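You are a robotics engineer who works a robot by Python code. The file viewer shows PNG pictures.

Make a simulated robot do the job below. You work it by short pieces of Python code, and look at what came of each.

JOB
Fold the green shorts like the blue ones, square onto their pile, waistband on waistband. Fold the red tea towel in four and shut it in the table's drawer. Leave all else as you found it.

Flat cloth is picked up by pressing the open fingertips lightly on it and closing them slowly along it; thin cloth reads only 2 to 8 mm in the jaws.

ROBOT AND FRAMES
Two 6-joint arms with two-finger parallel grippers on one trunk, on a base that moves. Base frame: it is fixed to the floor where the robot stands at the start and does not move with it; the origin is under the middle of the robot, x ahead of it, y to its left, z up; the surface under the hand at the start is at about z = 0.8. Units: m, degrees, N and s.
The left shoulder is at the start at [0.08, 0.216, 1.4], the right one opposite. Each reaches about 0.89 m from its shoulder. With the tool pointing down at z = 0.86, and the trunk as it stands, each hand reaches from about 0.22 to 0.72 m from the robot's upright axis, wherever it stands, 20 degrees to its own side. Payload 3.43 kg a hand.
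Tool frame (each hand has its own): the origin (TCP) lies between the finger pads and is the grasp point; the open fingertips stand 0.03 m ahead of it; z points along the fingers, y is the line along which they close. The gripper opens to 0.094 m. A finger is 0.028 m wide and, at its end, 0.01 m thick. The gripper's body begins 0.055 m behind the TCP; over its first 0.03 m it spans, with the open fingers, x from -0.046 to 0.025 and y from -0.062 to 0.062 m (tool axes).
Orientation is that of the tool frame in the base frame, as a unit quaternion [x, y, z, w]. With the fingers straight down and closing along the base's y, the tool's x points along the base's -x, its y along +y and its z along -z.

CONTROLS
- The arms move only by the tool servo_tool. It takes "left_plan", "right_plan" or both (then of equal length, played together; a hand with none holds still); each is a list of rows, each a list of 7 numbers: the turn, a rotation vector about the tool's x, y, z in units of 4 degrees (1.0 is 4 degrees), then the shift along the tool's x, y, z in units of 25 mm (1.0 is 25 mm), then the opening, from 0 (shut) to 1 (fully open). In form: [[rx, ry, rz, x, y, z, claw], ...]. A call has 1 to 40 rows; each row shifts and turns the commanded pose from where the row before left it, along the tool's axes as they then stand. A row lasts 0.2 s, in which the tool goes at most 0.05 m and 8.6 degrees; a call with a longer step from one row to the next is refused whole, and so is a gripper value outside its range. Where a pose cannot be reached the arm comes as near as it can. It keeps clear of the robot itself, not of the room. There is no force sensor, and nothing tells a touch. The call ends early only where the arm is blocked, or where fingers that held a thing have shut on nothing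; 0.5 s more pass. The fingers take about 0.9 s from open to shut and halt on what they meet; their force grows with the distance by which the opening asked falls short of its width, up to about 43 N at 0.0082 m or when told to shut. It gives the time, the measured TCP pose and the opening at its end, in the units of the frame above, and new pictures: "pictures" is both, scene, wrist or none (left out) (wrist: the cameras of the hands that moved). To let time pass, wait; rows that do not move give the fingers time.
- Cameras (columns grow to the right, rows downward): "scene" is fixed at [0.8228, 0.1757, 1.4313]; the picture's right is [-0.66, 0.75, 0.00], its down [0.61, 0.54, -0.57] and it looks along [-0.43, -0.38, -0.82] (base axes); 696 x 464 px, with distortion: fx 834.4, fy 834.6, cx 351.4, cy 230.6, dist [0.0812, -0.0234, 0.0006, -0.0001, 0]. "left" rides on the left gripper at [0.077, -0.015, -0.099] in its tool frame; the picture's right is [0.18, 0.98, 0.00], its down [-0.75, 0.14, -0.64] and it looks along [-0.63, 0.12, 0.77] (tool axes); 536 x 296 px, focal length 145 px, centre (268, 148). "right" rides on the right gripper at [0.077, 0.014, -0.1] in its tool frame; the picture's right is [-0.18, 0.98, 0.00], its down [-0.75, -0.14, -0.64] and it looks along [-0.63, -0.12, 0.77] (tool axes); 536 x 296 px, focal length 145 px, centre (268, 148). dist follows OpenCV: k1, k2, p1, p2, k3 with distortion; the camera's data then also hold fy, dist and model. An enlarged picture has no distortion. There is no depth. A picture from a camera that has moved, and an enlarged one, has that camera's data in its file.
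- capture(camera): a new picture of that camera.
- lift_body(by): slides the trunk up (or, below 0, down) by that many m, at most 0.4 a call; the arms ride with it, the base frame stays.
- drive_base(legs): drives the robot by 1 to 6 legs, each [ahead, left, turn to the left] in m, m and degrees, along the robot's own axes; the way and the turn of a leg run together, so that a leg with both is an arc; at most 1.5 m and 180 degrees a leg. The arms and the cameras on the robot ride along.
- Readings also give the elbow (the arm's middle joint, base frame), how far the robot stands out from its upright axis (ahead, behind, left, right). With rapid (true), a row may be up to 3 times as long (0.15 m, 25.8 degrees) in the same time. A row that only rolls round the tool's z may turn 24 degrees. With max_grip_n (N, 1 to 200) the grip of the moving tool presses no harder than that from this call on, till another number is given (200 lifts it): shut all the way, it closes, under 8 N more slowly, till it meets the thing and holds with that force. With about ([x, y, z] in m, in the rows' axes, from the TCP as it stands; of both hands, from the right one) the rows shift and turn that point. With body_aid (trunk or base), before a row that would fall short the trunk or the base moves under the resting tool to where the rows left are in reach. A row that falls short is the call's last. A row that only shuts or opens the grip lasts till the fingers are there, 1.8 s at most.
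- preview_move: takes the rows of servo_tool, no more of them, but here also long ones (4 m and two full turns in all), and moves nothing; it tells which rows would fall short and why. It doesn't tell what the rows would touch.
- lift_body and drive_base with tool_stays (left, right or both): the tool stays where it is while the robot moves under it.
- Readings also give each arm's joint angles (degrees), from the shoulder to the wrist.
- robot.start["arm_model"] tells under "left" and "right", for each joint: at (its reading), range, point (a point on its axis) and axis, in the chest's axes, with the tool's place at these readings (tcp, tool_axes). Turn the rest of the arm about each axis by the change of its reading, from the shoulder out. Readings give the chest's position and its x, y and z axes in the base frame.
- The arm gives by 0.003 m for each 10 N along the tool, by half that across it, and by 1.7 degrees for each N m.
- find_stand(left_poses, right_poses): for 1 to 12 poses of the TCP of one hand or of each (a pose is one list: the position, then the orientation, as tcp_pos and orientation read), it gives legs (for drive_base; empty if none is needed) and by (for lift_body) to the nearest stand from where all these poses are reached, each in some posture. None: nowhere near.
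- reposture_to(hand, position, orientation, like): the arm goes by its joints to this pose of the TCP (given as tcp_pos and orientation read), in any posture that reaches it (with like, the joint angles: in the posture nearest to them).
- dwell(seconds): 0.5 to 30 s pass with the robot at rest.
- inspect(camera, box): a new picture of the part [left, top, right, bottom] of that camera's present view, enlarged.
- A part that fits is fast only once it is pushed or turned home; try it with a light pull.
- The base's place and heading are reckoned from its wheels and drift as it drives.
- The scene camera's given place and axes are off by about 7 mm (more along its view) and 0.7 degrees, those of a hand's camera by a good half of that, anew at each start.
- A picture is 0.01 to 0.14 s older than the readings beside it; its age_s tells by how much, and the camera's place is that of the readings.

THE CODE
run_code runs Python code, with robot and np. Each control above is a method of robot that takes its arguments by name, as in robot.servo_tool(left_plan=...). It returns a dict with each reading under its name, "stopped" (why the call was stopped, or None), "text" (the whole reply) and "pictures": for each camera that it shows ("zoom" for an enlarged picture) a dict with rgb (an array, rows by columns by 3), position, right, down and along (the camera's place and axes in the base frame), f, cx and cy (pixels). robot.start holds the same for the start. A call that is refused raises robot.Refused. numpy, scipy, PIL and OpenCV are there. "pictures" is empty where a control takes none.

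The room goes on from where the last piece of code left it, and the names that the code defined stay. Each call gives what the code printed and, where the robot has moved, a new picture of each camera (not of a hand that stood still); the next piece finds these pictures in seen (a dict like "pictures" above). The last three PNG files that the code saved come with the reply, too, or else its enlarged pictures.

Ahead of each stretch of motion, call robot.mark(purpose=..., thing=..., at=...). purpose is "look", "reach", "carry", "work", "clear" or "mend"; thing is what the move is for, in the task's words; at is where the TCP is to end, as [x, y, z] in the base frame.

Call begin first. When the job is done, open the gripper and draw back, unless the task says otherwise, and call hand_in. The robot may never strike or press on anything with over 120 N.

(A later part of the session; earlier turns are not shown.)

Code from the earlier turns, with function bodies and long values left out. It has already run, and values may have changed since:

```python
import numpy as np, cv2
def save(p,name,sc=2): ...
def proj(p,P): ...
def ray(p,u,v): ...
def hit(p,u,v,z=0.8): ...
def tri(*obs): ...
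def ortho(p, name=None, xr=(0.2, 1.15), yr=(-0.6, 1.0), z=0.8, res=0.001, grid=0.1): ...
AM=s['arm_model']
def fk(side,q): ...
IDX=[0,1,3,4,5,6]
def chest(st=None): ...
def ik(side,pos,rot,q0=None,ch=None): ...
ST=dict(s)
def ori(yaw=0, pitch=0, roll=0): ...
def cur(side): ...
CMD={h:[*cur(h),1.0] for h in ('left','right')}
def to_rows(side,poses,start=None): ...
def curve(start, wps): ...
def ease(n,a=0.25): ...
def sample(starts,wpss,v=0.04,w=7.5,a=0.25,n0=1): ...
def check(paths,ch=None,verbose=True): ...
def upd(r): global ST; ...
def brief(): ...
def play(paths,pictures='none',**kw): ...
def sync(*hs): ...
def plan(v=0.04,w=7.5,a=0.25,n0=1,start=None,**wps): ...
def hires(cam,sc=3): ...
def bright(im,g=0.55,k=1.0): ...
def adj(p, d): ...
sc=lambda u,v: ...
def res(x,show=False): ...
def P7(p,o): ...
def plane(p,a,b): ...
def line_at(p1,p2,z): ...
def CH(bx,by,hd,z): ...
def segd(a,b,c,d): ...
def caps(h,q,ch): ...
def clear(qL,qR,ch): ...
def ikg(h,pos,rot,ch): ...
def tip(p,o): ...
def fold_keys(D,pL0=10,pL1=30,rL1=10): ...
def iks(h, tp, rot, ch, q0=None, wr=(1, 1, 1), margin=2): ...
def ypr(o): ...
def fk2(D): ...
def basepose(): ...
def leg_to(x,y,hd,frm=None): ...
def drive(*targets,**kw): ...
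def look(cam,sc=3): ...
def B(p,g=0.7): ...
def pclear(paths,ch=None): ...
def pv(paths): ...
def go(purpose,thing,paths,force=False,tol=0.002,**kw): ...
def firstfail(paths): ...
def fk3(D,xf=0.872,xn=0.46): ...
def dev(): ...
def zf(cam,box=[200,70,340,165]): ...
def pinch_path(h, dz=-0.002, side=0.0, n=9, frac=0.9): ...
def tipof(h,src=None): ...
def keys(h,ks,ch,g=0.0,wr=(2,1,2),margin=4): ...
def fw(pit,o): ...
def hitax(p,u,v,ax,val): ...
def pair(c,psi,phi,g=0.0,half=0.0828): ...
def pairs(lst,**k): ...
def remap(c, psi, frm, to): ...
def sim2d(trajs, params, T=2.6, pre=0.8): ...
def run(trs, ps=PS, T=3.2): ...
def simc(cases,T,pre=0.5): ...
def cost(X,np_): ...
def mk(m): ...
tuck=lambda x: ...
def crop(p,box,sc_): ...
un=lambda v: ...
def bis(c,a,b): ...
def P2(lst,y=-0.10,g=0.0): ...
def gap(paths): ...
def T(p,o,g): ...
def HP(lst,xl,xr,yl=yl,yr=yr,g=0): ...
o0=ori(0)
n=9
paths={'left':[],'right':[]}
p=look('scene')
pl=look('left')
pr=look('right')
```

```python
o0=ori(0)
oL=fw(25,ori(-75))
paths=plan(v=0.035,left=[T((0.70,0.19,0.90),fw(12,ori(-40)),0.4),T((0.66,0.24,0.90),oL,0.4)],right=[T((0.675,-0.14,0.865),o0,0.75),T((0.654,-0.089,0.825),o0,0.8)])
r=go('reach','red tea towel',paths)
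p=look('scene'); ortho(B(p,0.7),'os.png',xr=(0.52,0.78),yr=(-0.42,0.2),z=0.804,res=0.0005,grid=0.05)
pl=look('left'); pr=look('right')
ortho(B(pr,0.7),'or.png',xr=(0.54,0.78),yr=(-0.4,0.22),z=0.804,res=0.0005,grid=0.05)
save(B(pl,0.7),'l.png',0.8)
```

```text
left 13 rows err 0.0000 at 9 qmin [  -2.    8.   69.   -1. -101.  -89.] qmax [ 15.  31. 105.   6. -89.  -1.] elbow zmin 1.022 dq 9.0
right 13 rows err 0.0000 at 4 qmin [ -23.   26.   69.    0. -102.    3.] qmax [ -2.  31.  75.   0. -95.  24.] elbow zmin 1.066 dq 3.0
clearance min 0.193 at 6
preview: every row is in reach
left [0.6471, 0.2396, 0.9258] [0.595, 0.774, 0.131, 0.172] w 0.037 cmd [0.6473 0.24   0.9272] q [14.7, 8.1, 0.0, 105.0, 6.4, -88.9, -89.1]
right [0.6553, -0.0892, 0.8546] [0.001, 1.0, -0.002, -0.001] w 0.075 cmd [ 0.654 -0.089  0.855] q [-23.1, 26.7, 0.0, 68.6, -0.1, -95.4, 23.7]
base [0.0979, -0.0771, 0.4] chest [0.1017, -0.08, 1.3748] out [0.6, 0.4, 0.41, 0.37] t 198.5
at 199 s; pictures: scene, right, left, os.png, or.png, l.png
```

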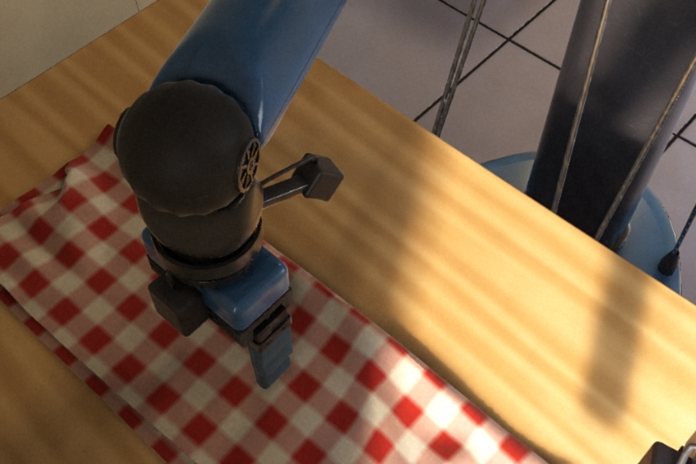

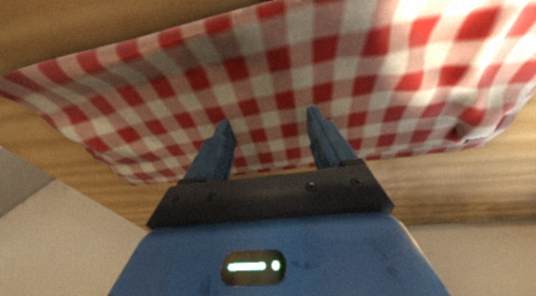

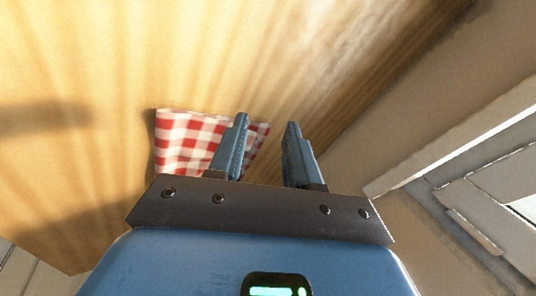

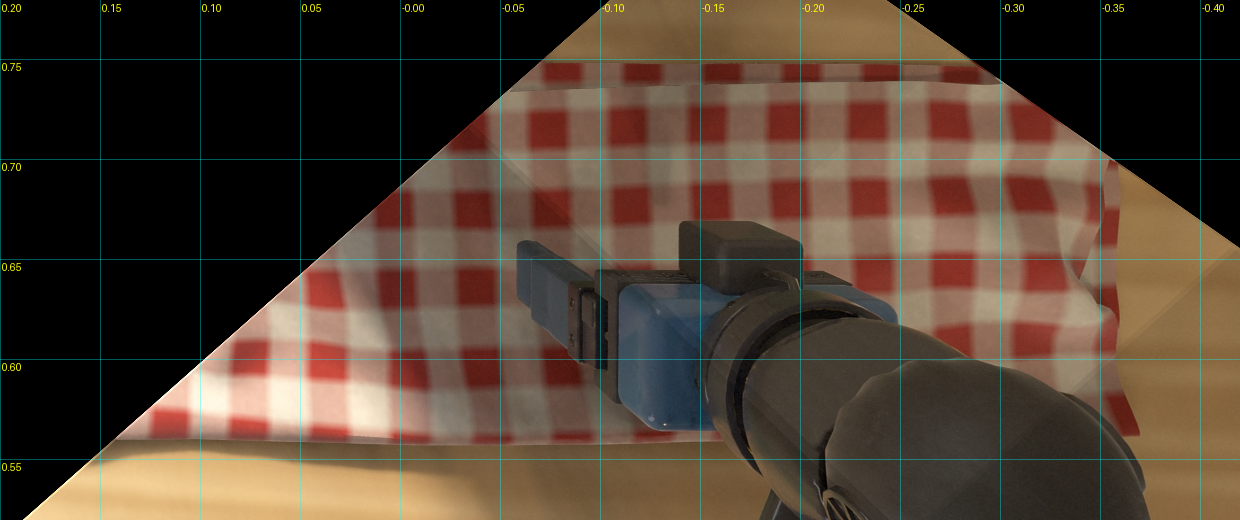

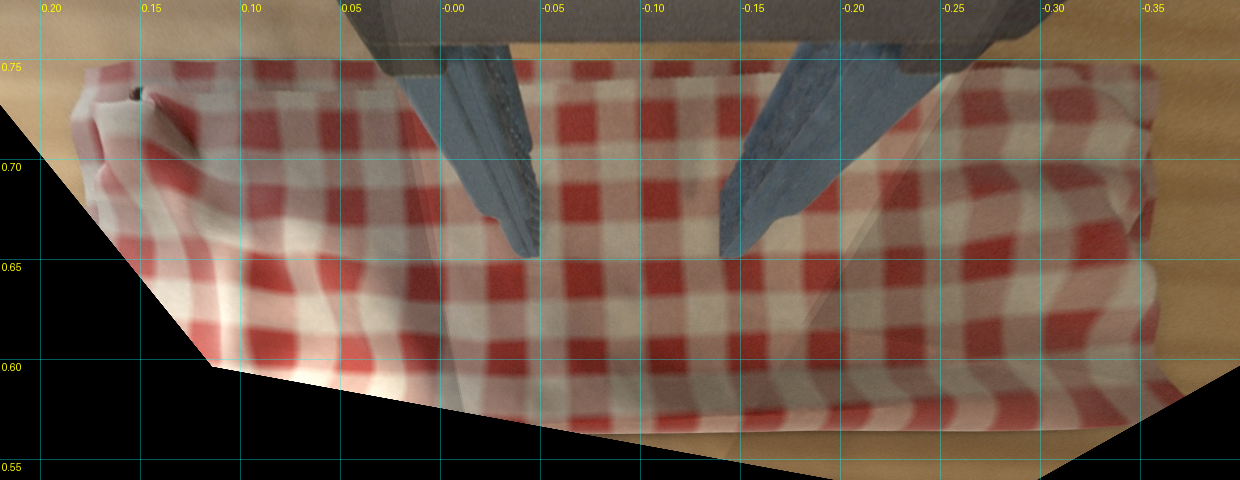

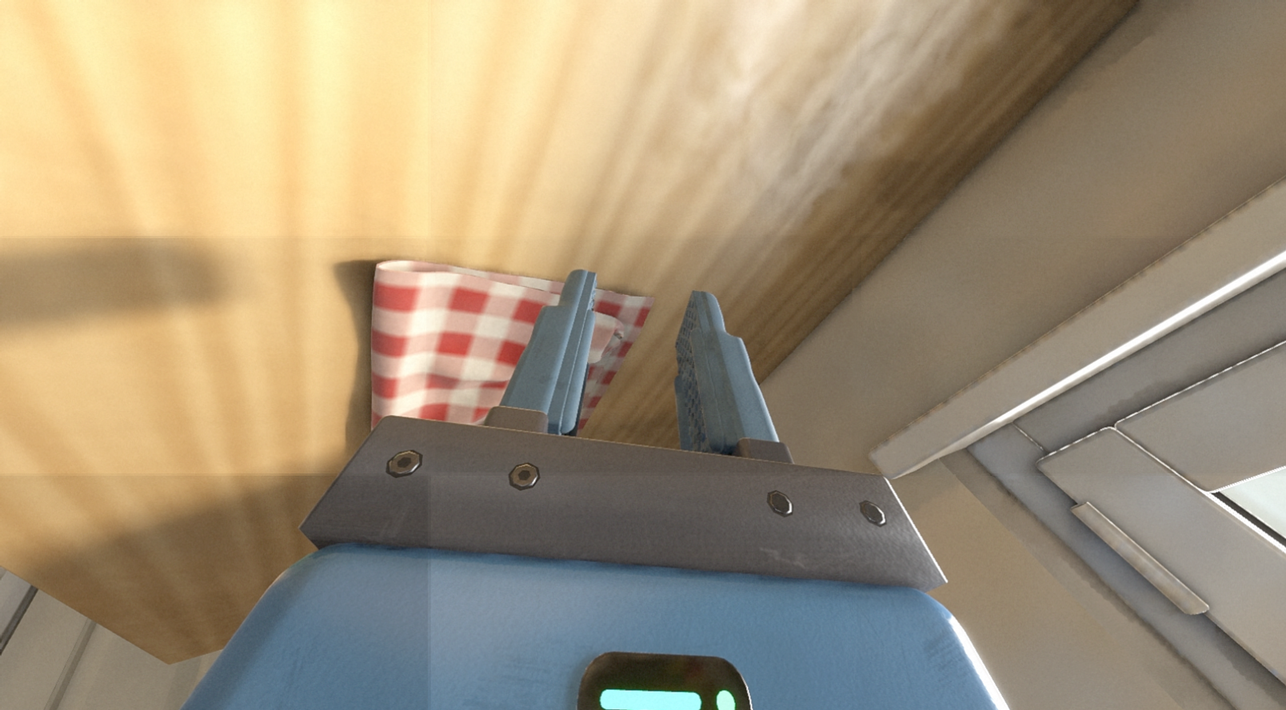

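```python
c=(0.6535,-0.087)
a=plan(v=0.012,right=[T((*c,0.812),o0,0.8),T((*c,0.8025),o0,0.8)])
keep=list(CMD['right']); CMD['right']=list(a['right'][-1]); pp=pinch_path('right',dz=-0.003,side=0,n=10); CMD['right']=keep
# tiny sink keeps the rows flowing at an even pace
pp=[(p_+[0,0,-0.00004*i],o_,g_) for i,(p_,o_,g_) in enumerate(pp)]
r=go('reach','red tea towel',{'right':a['right']+pp})
p=look('scene'); save(B(p,0.8),'s.png',0.6)
pr=look('right'); save(B(pr,0.7),'r.png',0.8)
```

```text
right 16 rows err 0.0000 at 15 qmin [-23.  27.  64.   0. -93.  24.] qmax [-23.  27.  67.   0. -91.  24.] elbow zmin 1.067 dq 2.0
clearance min 0.216 at 0
preview: every row is in reach
left [0.6474, 0.24, 0.9262] [0.595, 0.774, 0.131, 0.172] w 0.037 cmd [0.6473 0.24   0.9272] q [14.7, 8.3, 0.0, 104.8, 6.4, -88.9, -89.0]
right [0.6556, -0.0872, 0.8319] [0.0, 1.0, 0.0, 0.003] w 0.004 cmd [ 0.6535 -0.087   0.829 ] q [-23.3, 26.8, 0.0, 64.2, -0.2, -90.7, 23.8]
base [0.0979, -0.0771, 0.4] chest [0.1013, -0.0801, 1.3748] out [0.6, 0.4, 0.42, 0.37] t 208.2
at 208 s; pictures: scene, right, s.png, r.png
```

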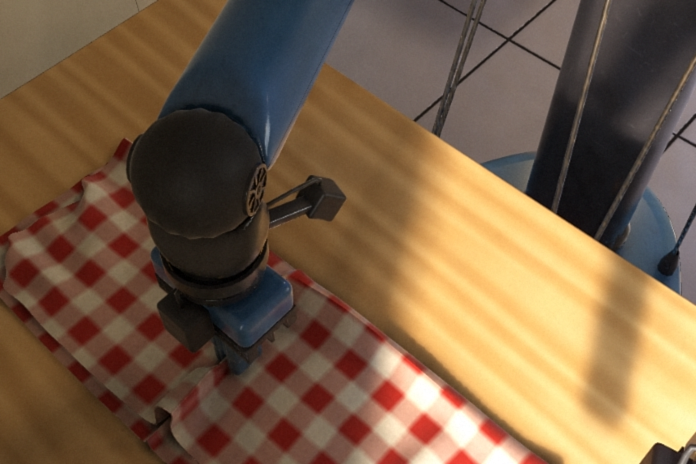

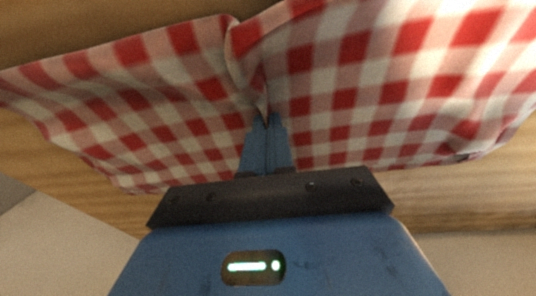

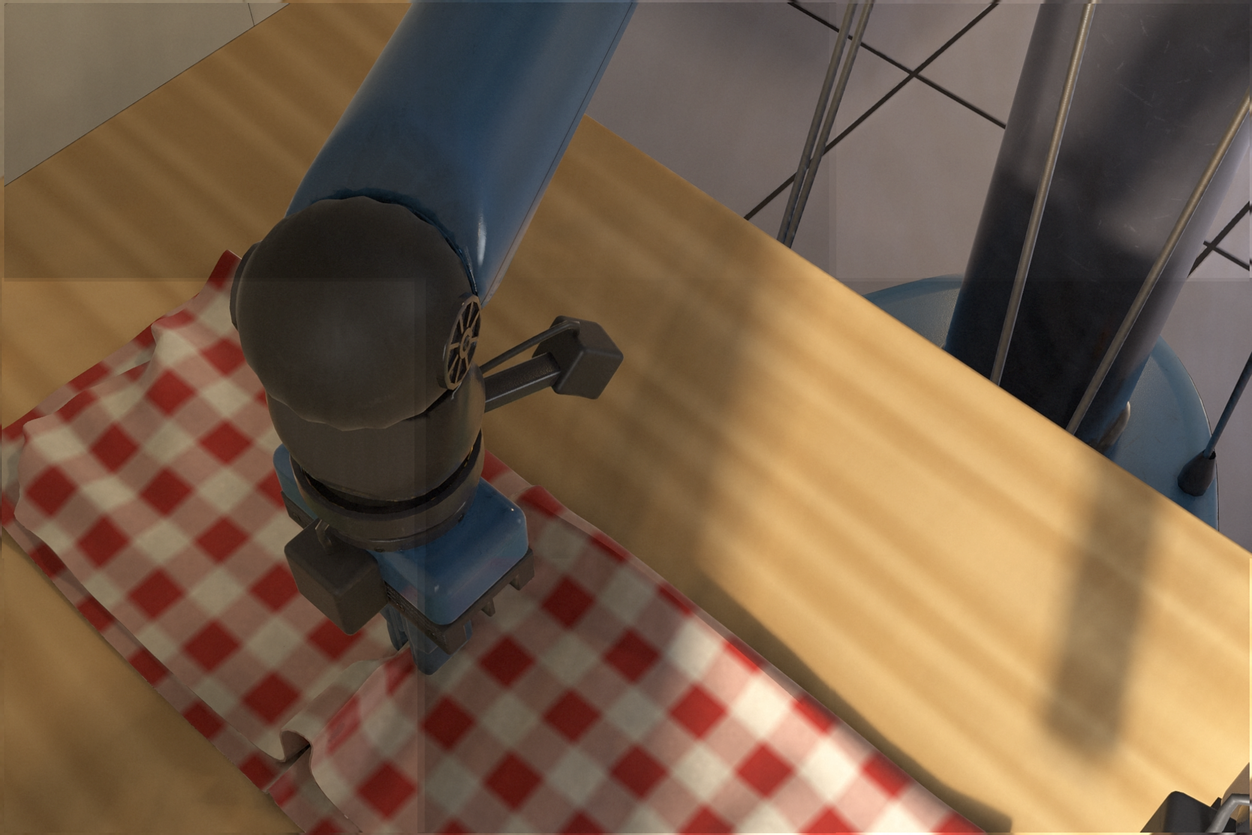

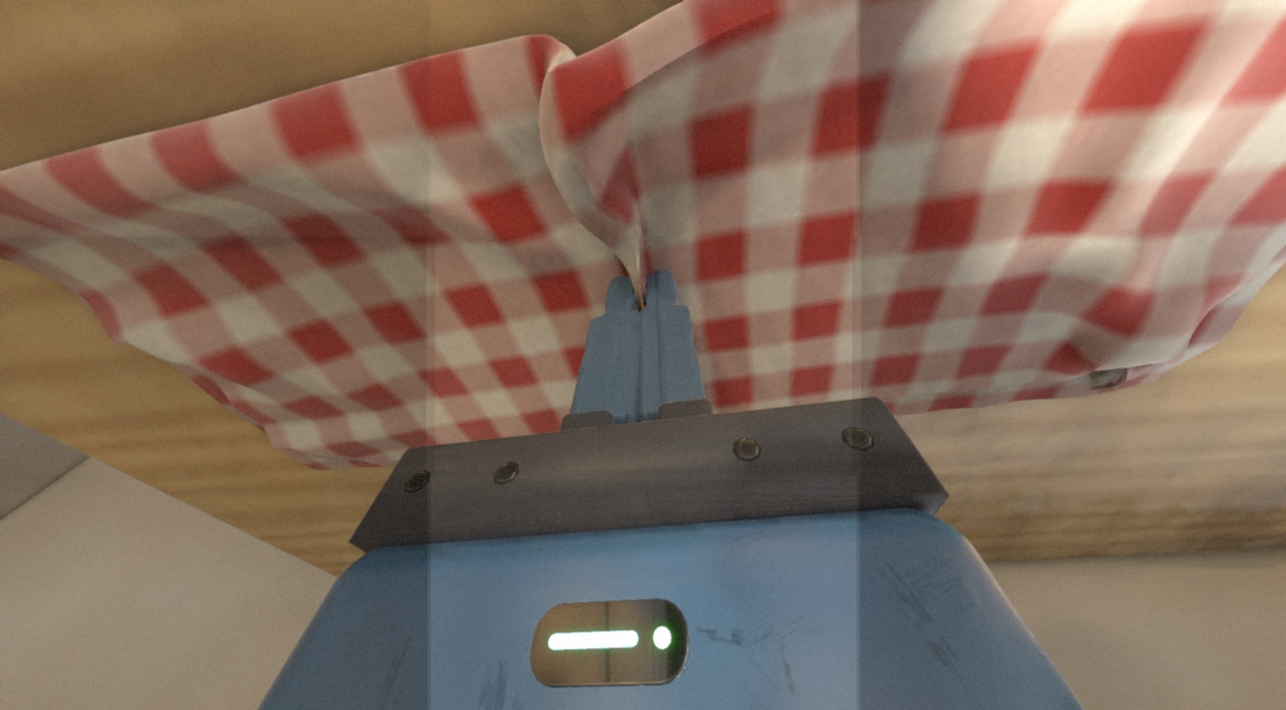

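```python
ch=chest()
ks=keys('right',[((0.6545,-0.087,0.86),ori(0)),((0.6545,-0.087,0.935),ori(0,5))],ch)
paths=plan(v=0.022,right=ks)
r=go('work','red tea towel',paths)
if r is not None and ST['right_opening'] if 'right_opening' in ST else True:
    print([k for k in ST if 'right' in k])
p=look('scene'); save(B(p,0.8),'s.png',0.6)
pl=look('left'); save(B(pl,0.7),'l.png',0.8)
```

```text
right [ 0.654 -0.087  0.86 ] [0 0 0] [ -23.   27.   75.    0. -101.   24.] 0.0
  right [ 0.654 -0.087  0.935] [0 5 0] [ -24.   26.   89.   -2. -111.   24.] 0.0
right 8 rows err 0.0000 at 4 qmin [ -24.   26.   65.   -2. -111.   24.] qmax [-23.  27.  89.   0. -92.  24.] elbow zmin 1.066 dq 4.0
clearance min 0.208 at 4
preview: every row is in reach
left [0.6479, 0.24, 0.9259] [0.595, 0.774, 0.131, 0.172] w 0.037 cmd [0.6473 0.24   0.9272] q [14.7, 8.3, 0.0, 104.8, 6.4, -88.9, -89.0]
right [0.6525, -0.0879, 0.9649] [-0.001, 0.999, -0.002, 0.045] w 0.004 cmd [ 0.6519 -0.087   0.9649] q [-24.3, 26.2, 0.0, 89.3, -2.5, -110.8, 23.8]
base [0.0979, -0.0771, 0.4] chest [0.102, -0.0801, 1.3748] out [0.59, 0.4, 0.42, 0.37] t 210.4
['right_tcp_pos', 'right_orientation', 'right_gripper_width', 'right_joint angles', 'right_elbow', "right joints allow a turn about the tool's z of"]
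at 210 s; pictures: scene, right, s.png, l.png
```

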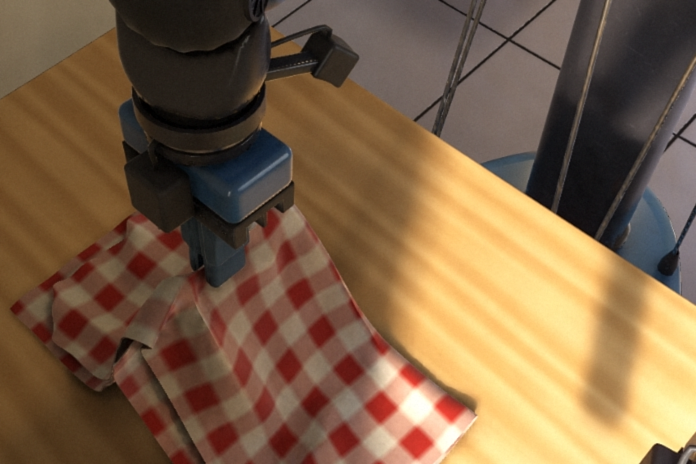

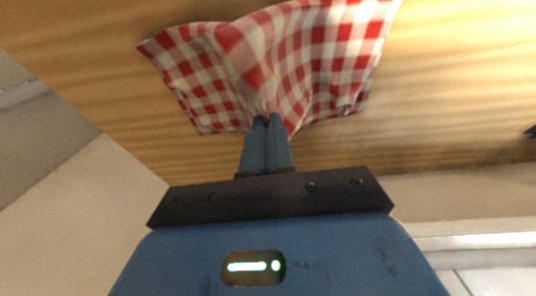

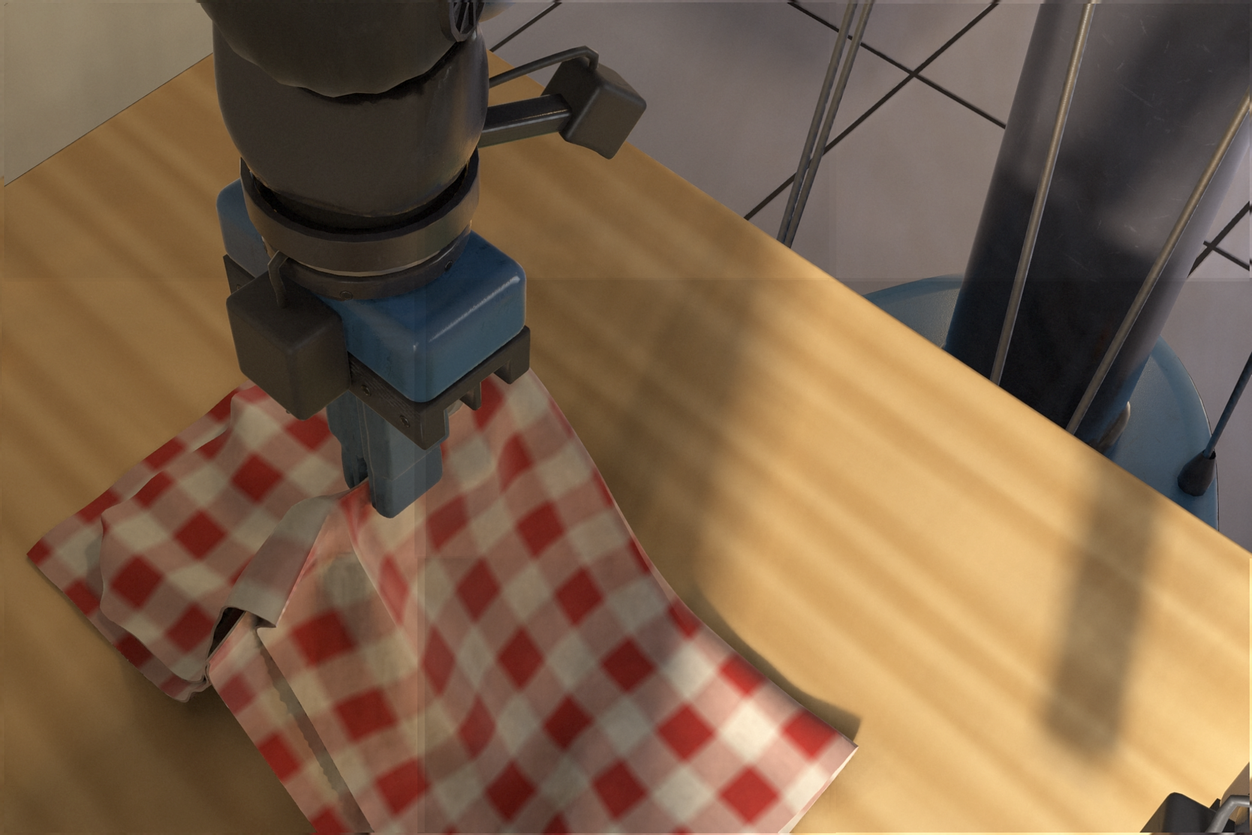

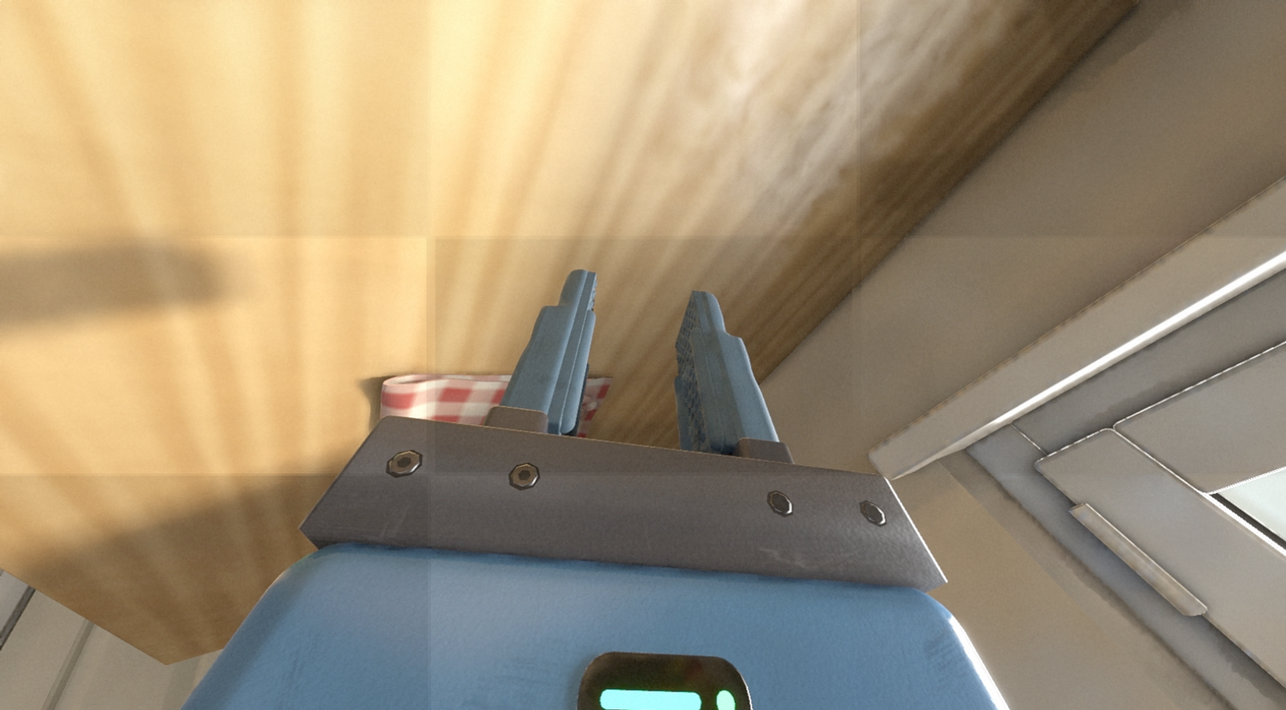

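```python
robot.mark(purpose='work',thing='red tea towel',at=[0.652,-0.087,1.09])
r=robot.lift_body(by=0.125); upd(r); sync(); print(r['stopped']); brief()
p=look('scene'); save(B(p,0.8),'s.png',0.6)
pl=look('left'); save(B(pl,0.7),'l.png',0.8); pr=look('right'); save(B(pr,0.7),'r.png',0.8)
```

```text
None
left [0.6475, 0.2398, 1.0504] [0.595, 0.774, 0.131, 0.172] w 0.037 cmd [0.6475 0.2398 1.0504] q [14.7, 8.2, 0.0, 104.9, 6.4, -88.9, -89.0]
right [0.6528, -0.0877, 1.0894] [0.0, 0.999, -0.002, 0.045] w 0.004 cmd [ 0.6528 -0.0877  1.0894] q [-24.3, 26.3, 0.0, 89.2, -2.5, -110.8, 23.8]
base [0.0979, -0.0771, 0.4] chest [0.102, -0.0801, 1.4993] out [0.59, 0.4, 0.42, 0.37] t 212.5
at 214 s; pictures: scene, right, left, s.png, l.png, r.png
```

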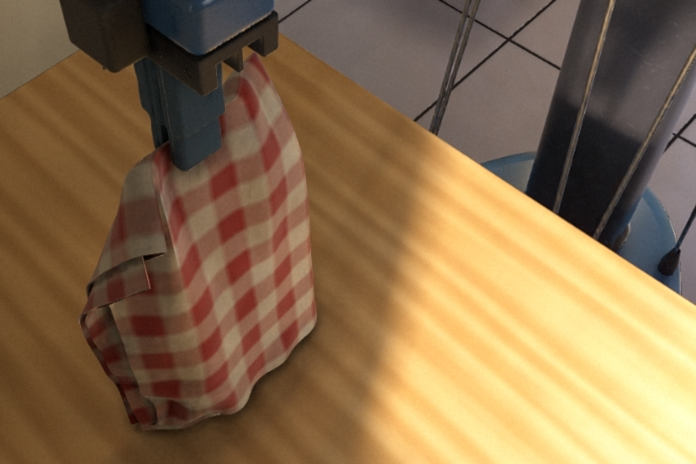

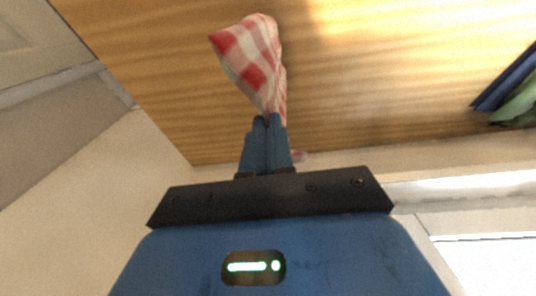

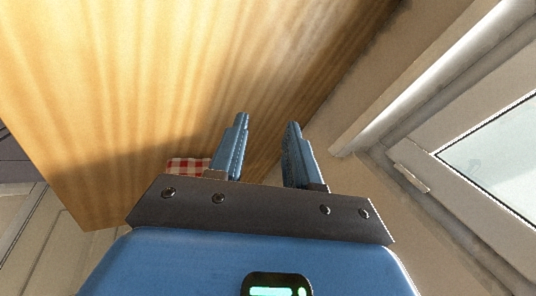

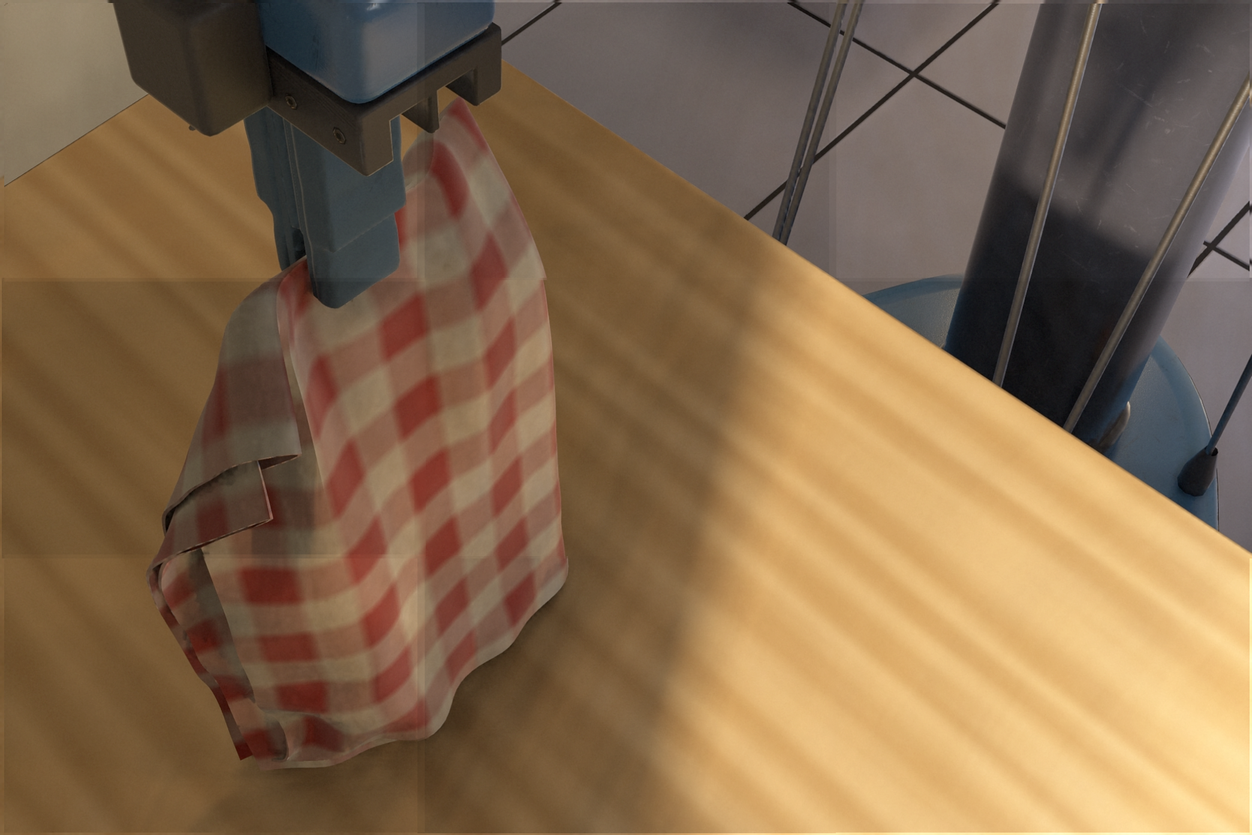

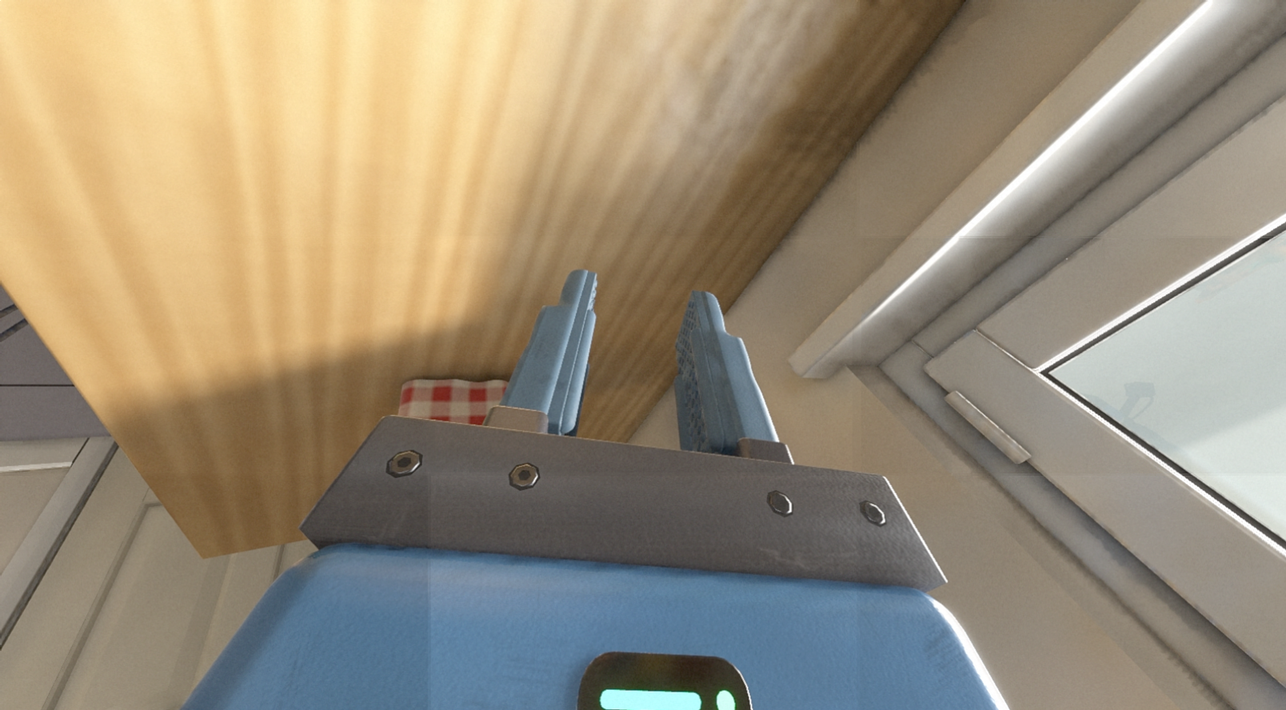

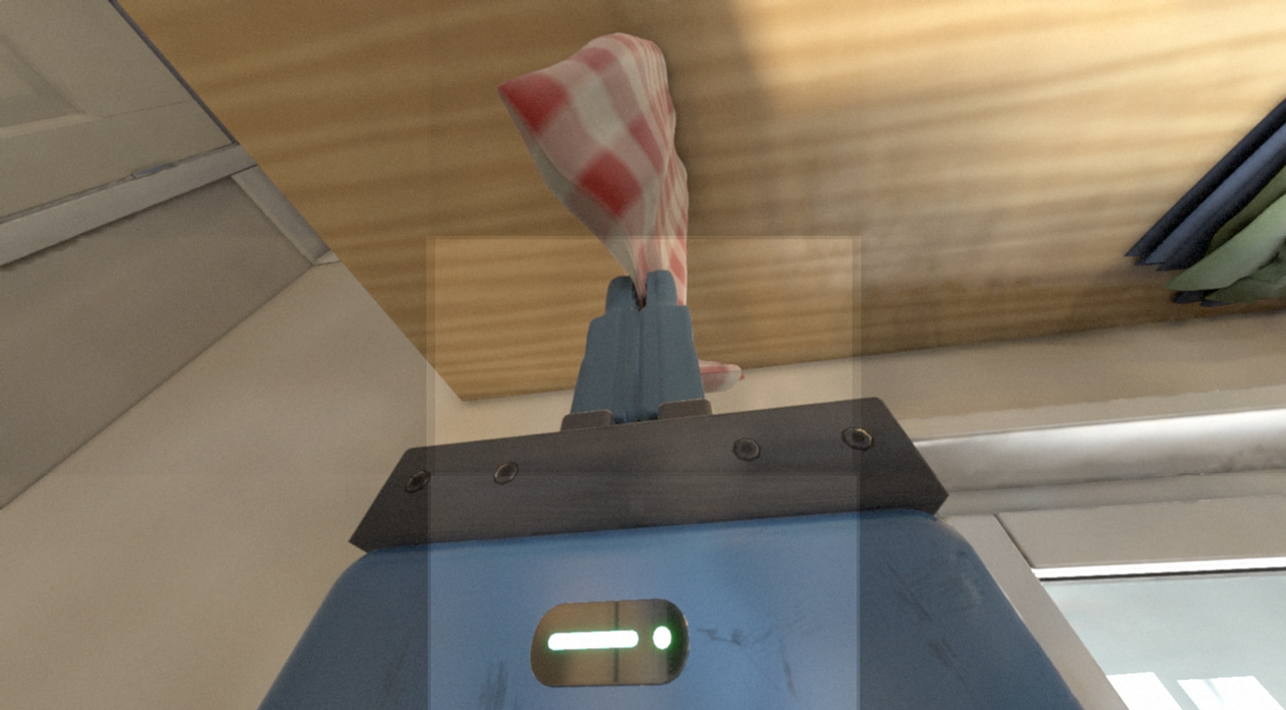

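```python
robot.mark(purpose='carry',thing='red tea towel',at=[0.21,0.19,1.09])
r=drive((-0.34,0.20,0.0)); brief()
p=look('scene'); save(B(p,0.8),'s.png',0.6)
pl=look('left'); save(B(pl,0.7),'l.png',0.8); pr=look('right'); save(B(pr,0.7),'r.png',0.8)
```

```text
legs [[-0.441  0.282 -0.504]]
left [0.2123, 0.5162, 1.0505] [0.594, 0.775, 0.132, 0.171] w 0.037 cmd [0.2123 0.5162 1.0505] q [14.7, 8.2, 0.0, 105.0, 6.4, -89.0, -89.0]
right [0.2181, 0.1886, 1.0892] [-0.001, 0.999, -0.001, 0.044] w 0.004 cmd [0.2181 0.1886 1.0892] q [-24.3, 26.3, 0.0, 89.2, -2.5, -110.9, 23.8]
base [-0.3351, 0.1955, 0.6] chest [-0.3322, 0.195, 1.4994] out [0.59, 0.38, 0.41, 0.34] t 217.8
at 221 s; pictures: scene, right, left, s.png, l.png, r.png
```

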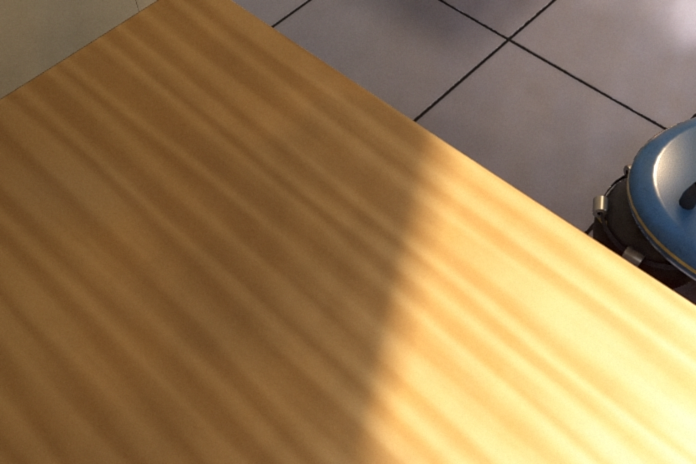

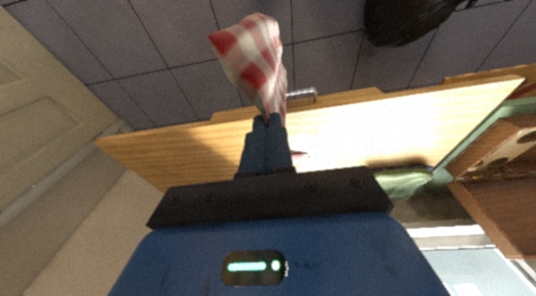

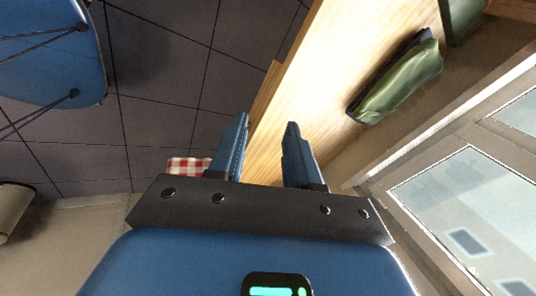

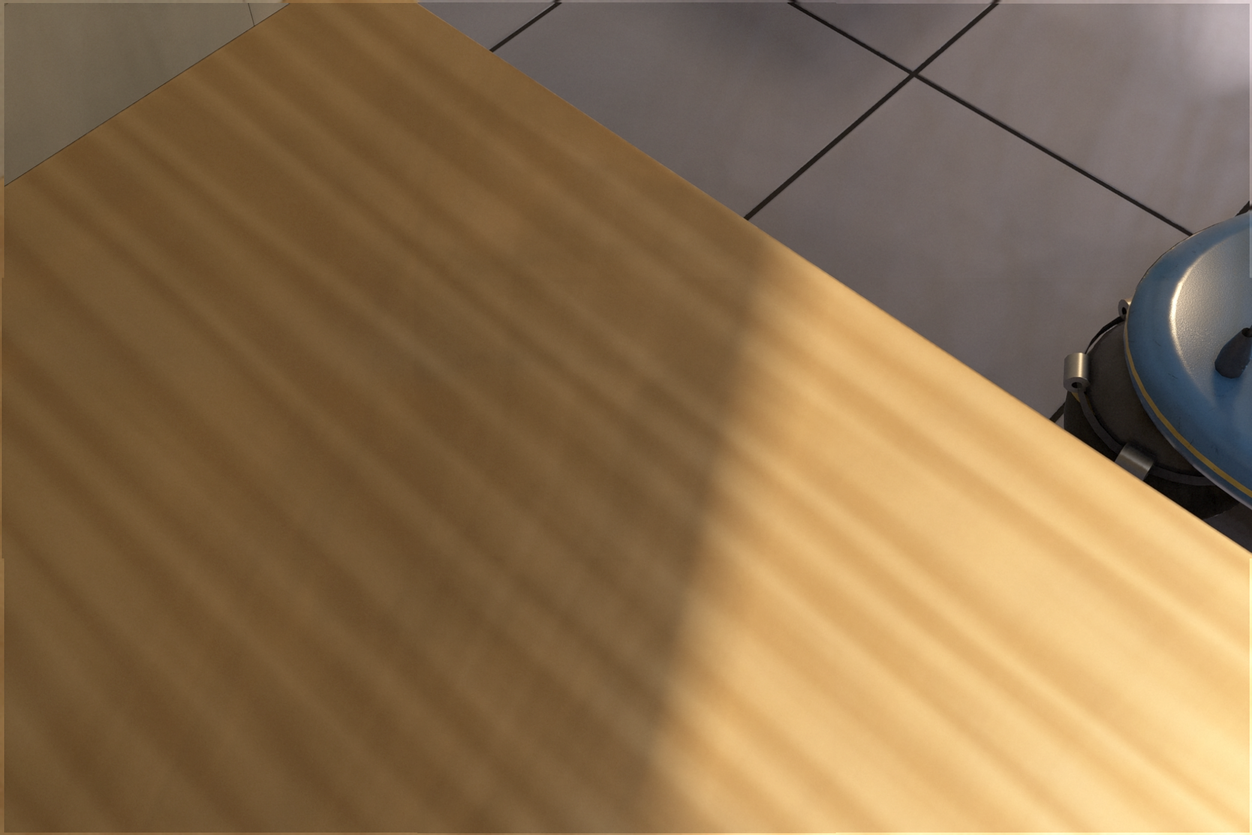

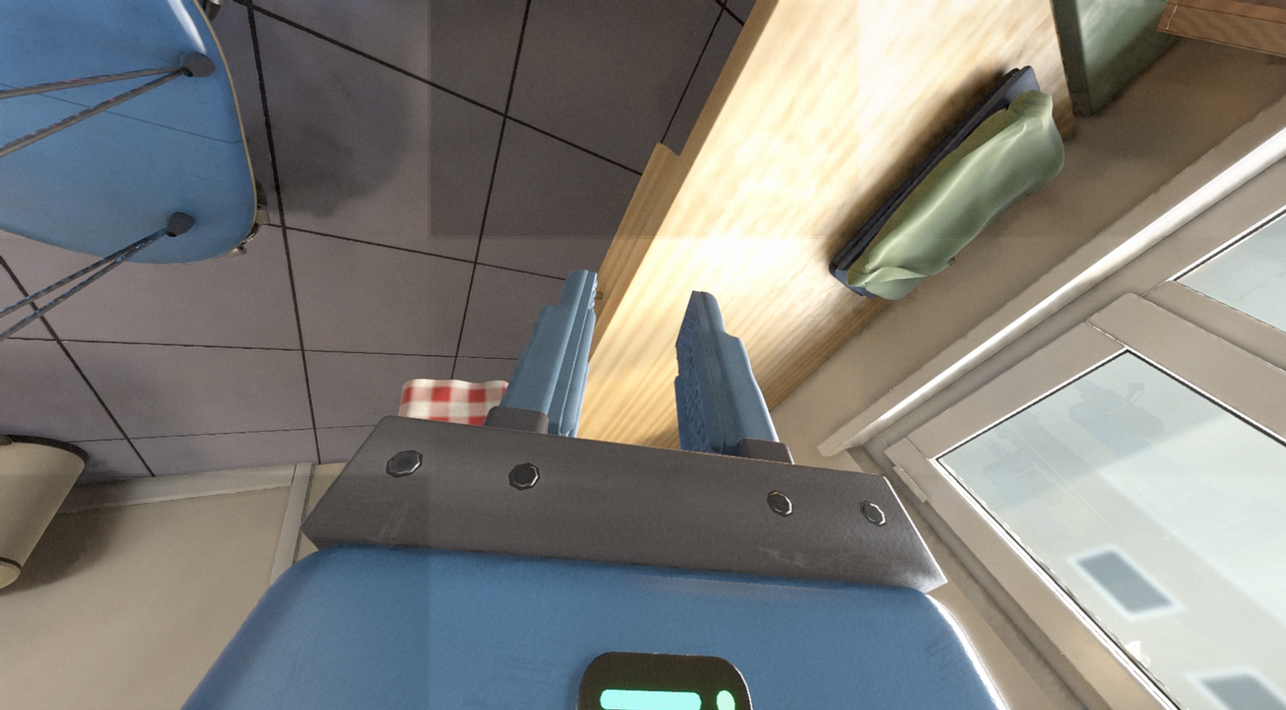

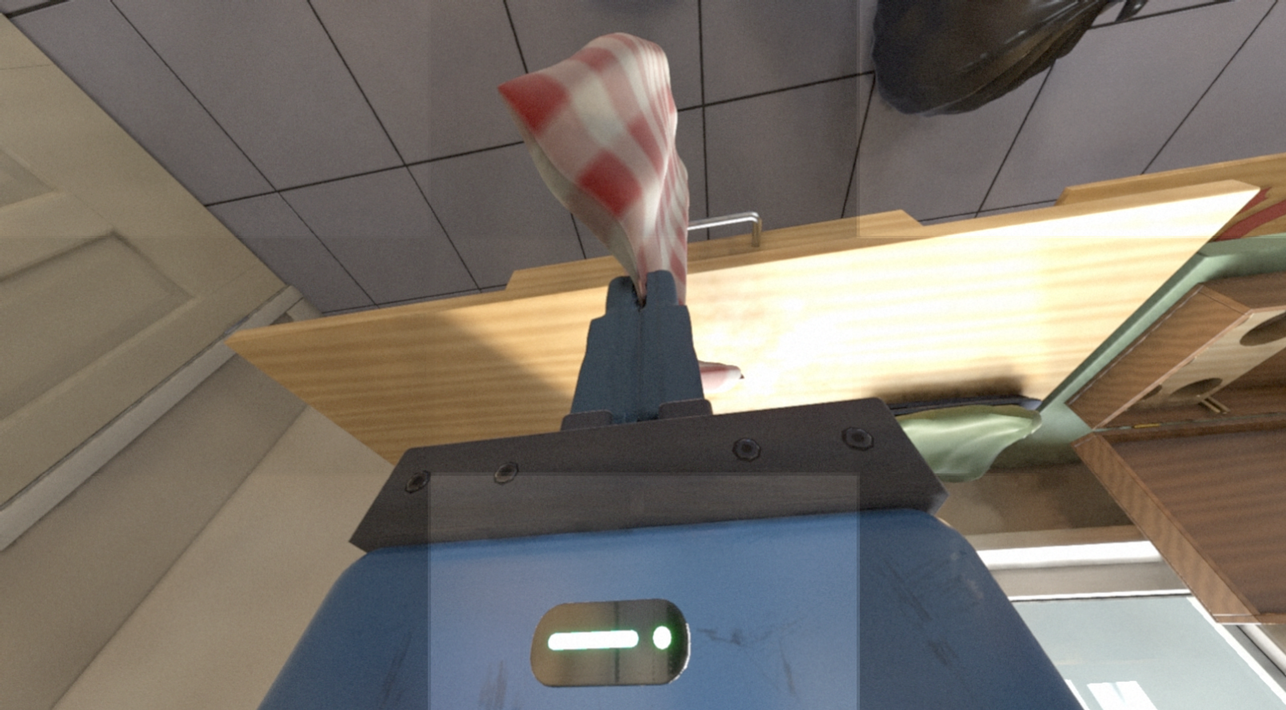

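```python
pr_hi=pr; pl_hi=pl
for uv in((228,340),(1258,187),(690,275),(930,238)): print(hit(pr,uv[0]/0.8,uv[1]/0.8,0.7995).round(3))
print('handle',hit(pr,700/0.8,223/0.8,0.7285).round(3),hit(pr,752/0.8,216/0.8,0.7285).round(3),hit(pr,757/0.8,243/0.8,0.7285).round(3))
robot.mark(purpose='reach',thing="table's drawer",at=[0.212,0.516,0.855])
r=robot.lift_body(by=-0.195); upd(r); sync(); print(r['stopped']); brief()
pl=look('left'); save(B(pl,0.7),'l.png',0.8); pr=look('right'); save(B(pr,0.7),'r.png',0.8)
```

```text
[ 0.365 -0.465  0.8  ]
[0.375 0.82  0.8  ]
[0.376 0.219 0.8  ]
[0.376 0.5   0.8  ]
handle [0.344 0.242 0.728] [0.346 0.31  0.728] [0.386 0.319 0.728]
None
left [0.2108, 0.5172, 0.8565] [0.594, 0.775, 0.131, 0.172] w 0.037 cmd [0.2108 0.5172 0.8565] q [14.7, 8.3, 0.0, 105.0, 6.4, -89.1, -89.0]
right [0.2161, 0.1894, 0.8957] [-0.001, 0.999, -0.002, 0.045] w 0.004 cmd [0.2161 0.1894 0.8957] q [-24.3, 26.3, 0.0, 89.4, -2.5, -111.0, 23.7]
base [-0.3354, 0.1956, 0.6] chest [-0.3348, 0.1963, 1.304] out [0.59, 0.38, 0.41, 0.34] t 224.1
at 224 s; pictures: scene, right, left, l.png, r.png
```

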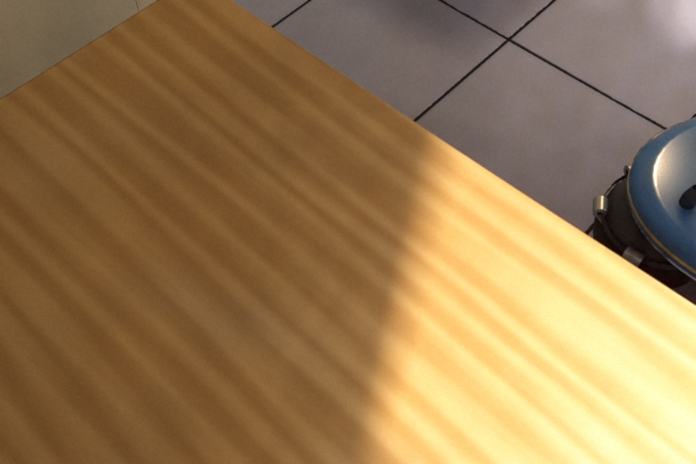

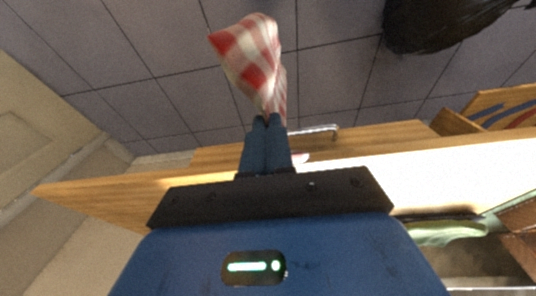

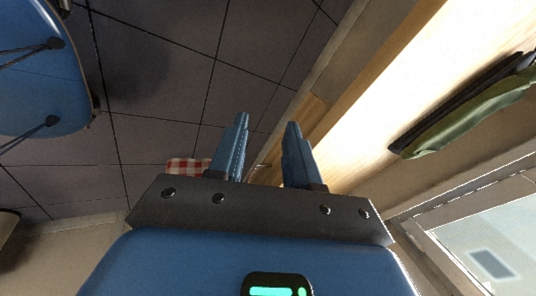

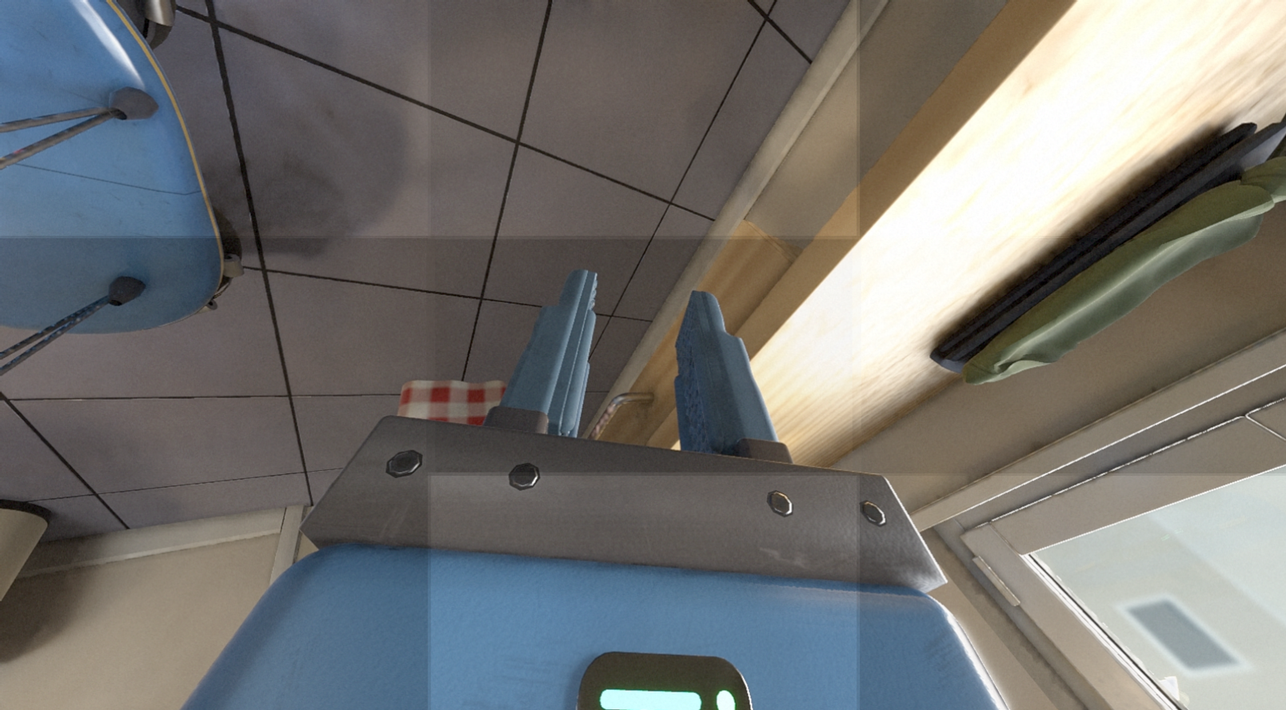

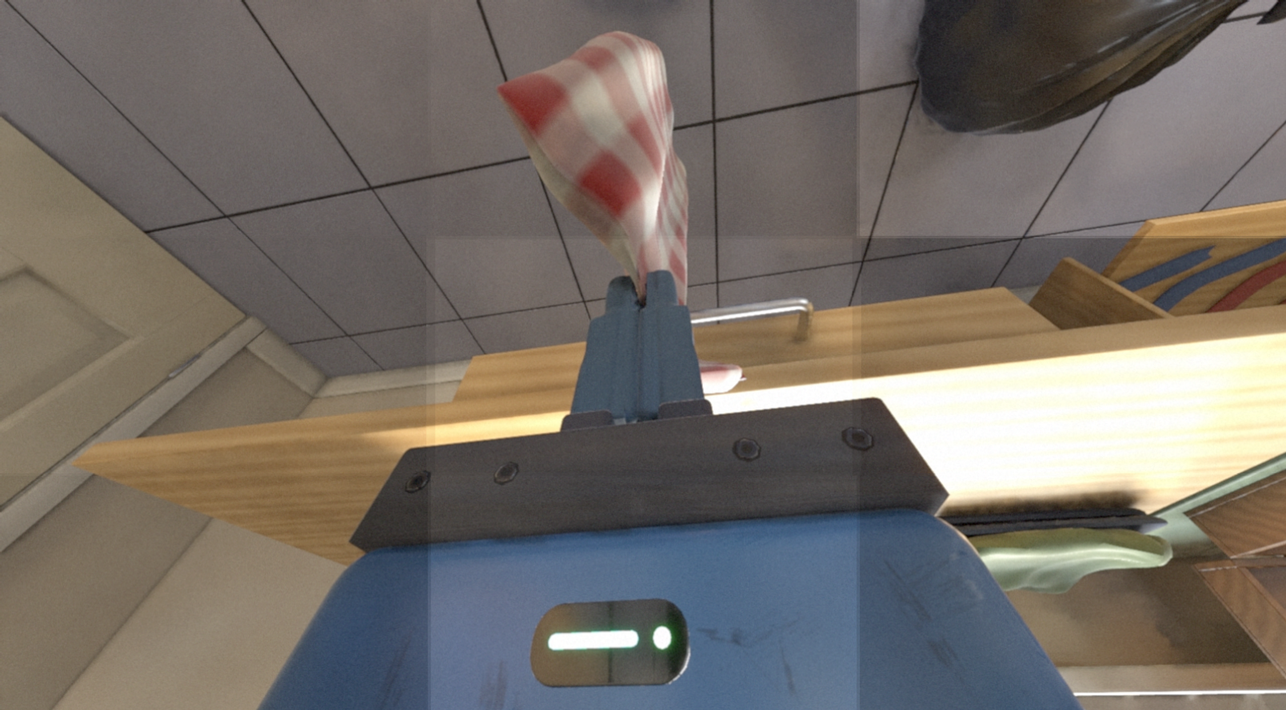

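```python
k=1/0.8
print('bend',tri((pr,805*k,304*k),(pr_hi,755*k,218*k),(pl,617*k,401*k)))
print('post',tri((pr,803*k,337*k),(pr_hi,757*k,244*k),(pl,650*k,398*k)))
print('front low left',tri((pr,1002*k,287*k),(pr_hi,902*k,210*k),(pl,744*k,220*k),(pl_hi,660*k,143*k)))
print('front low right',tri((pr,473*k,357*k),(pr_hi,515*k,270*k)))
print('table corner',tri((pr,73*k,463*k),(pr_hi,226*k,341*k)))
z=robot.inspect(camera='right',box=[280,110,360,160])['pictures']['zoom']; save(B(z,0.7),'z.png',1.5)
z=robot.inspect(camera='left',box=[230,145,300,195])['pictures']['zoom']; save(B(z,0.7),'z2.png',1.5)
```

```text
bend (array([0.3455, 0.314 , 0.7276]), [np.float64(0.0014824498486678453), np.float64(0.0040733755946363), np.float64(0.005102253260277479)])
post (array([0.3865, 0.3185, 0.728 ]), [np.float64(0.0015763371458361816), np.float64(0.0013898046754544642), np.float64(0.0029355829074070045)])
front low left (array([0.3947, 0.5317, 0.6851]), [np.float64(0.0007277805030259862), np.float64(0.0008679069651075774), np.float64(0.0005325080166425307), np.float64(0.0012297169653056304)])
front low right (array([ 0.3833, -0.0488,  0.6964]), [np.float64(6.617076674913776e-05), np.float64(6.617076674897433e-05)])
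table corner (array([ 0.3638, -0.4634,  0.8032]), [np.float64(0.00024706034506891686), np.float64(0.000247060345068914)])
at 224 s; pictures: z.png, z2.png
```

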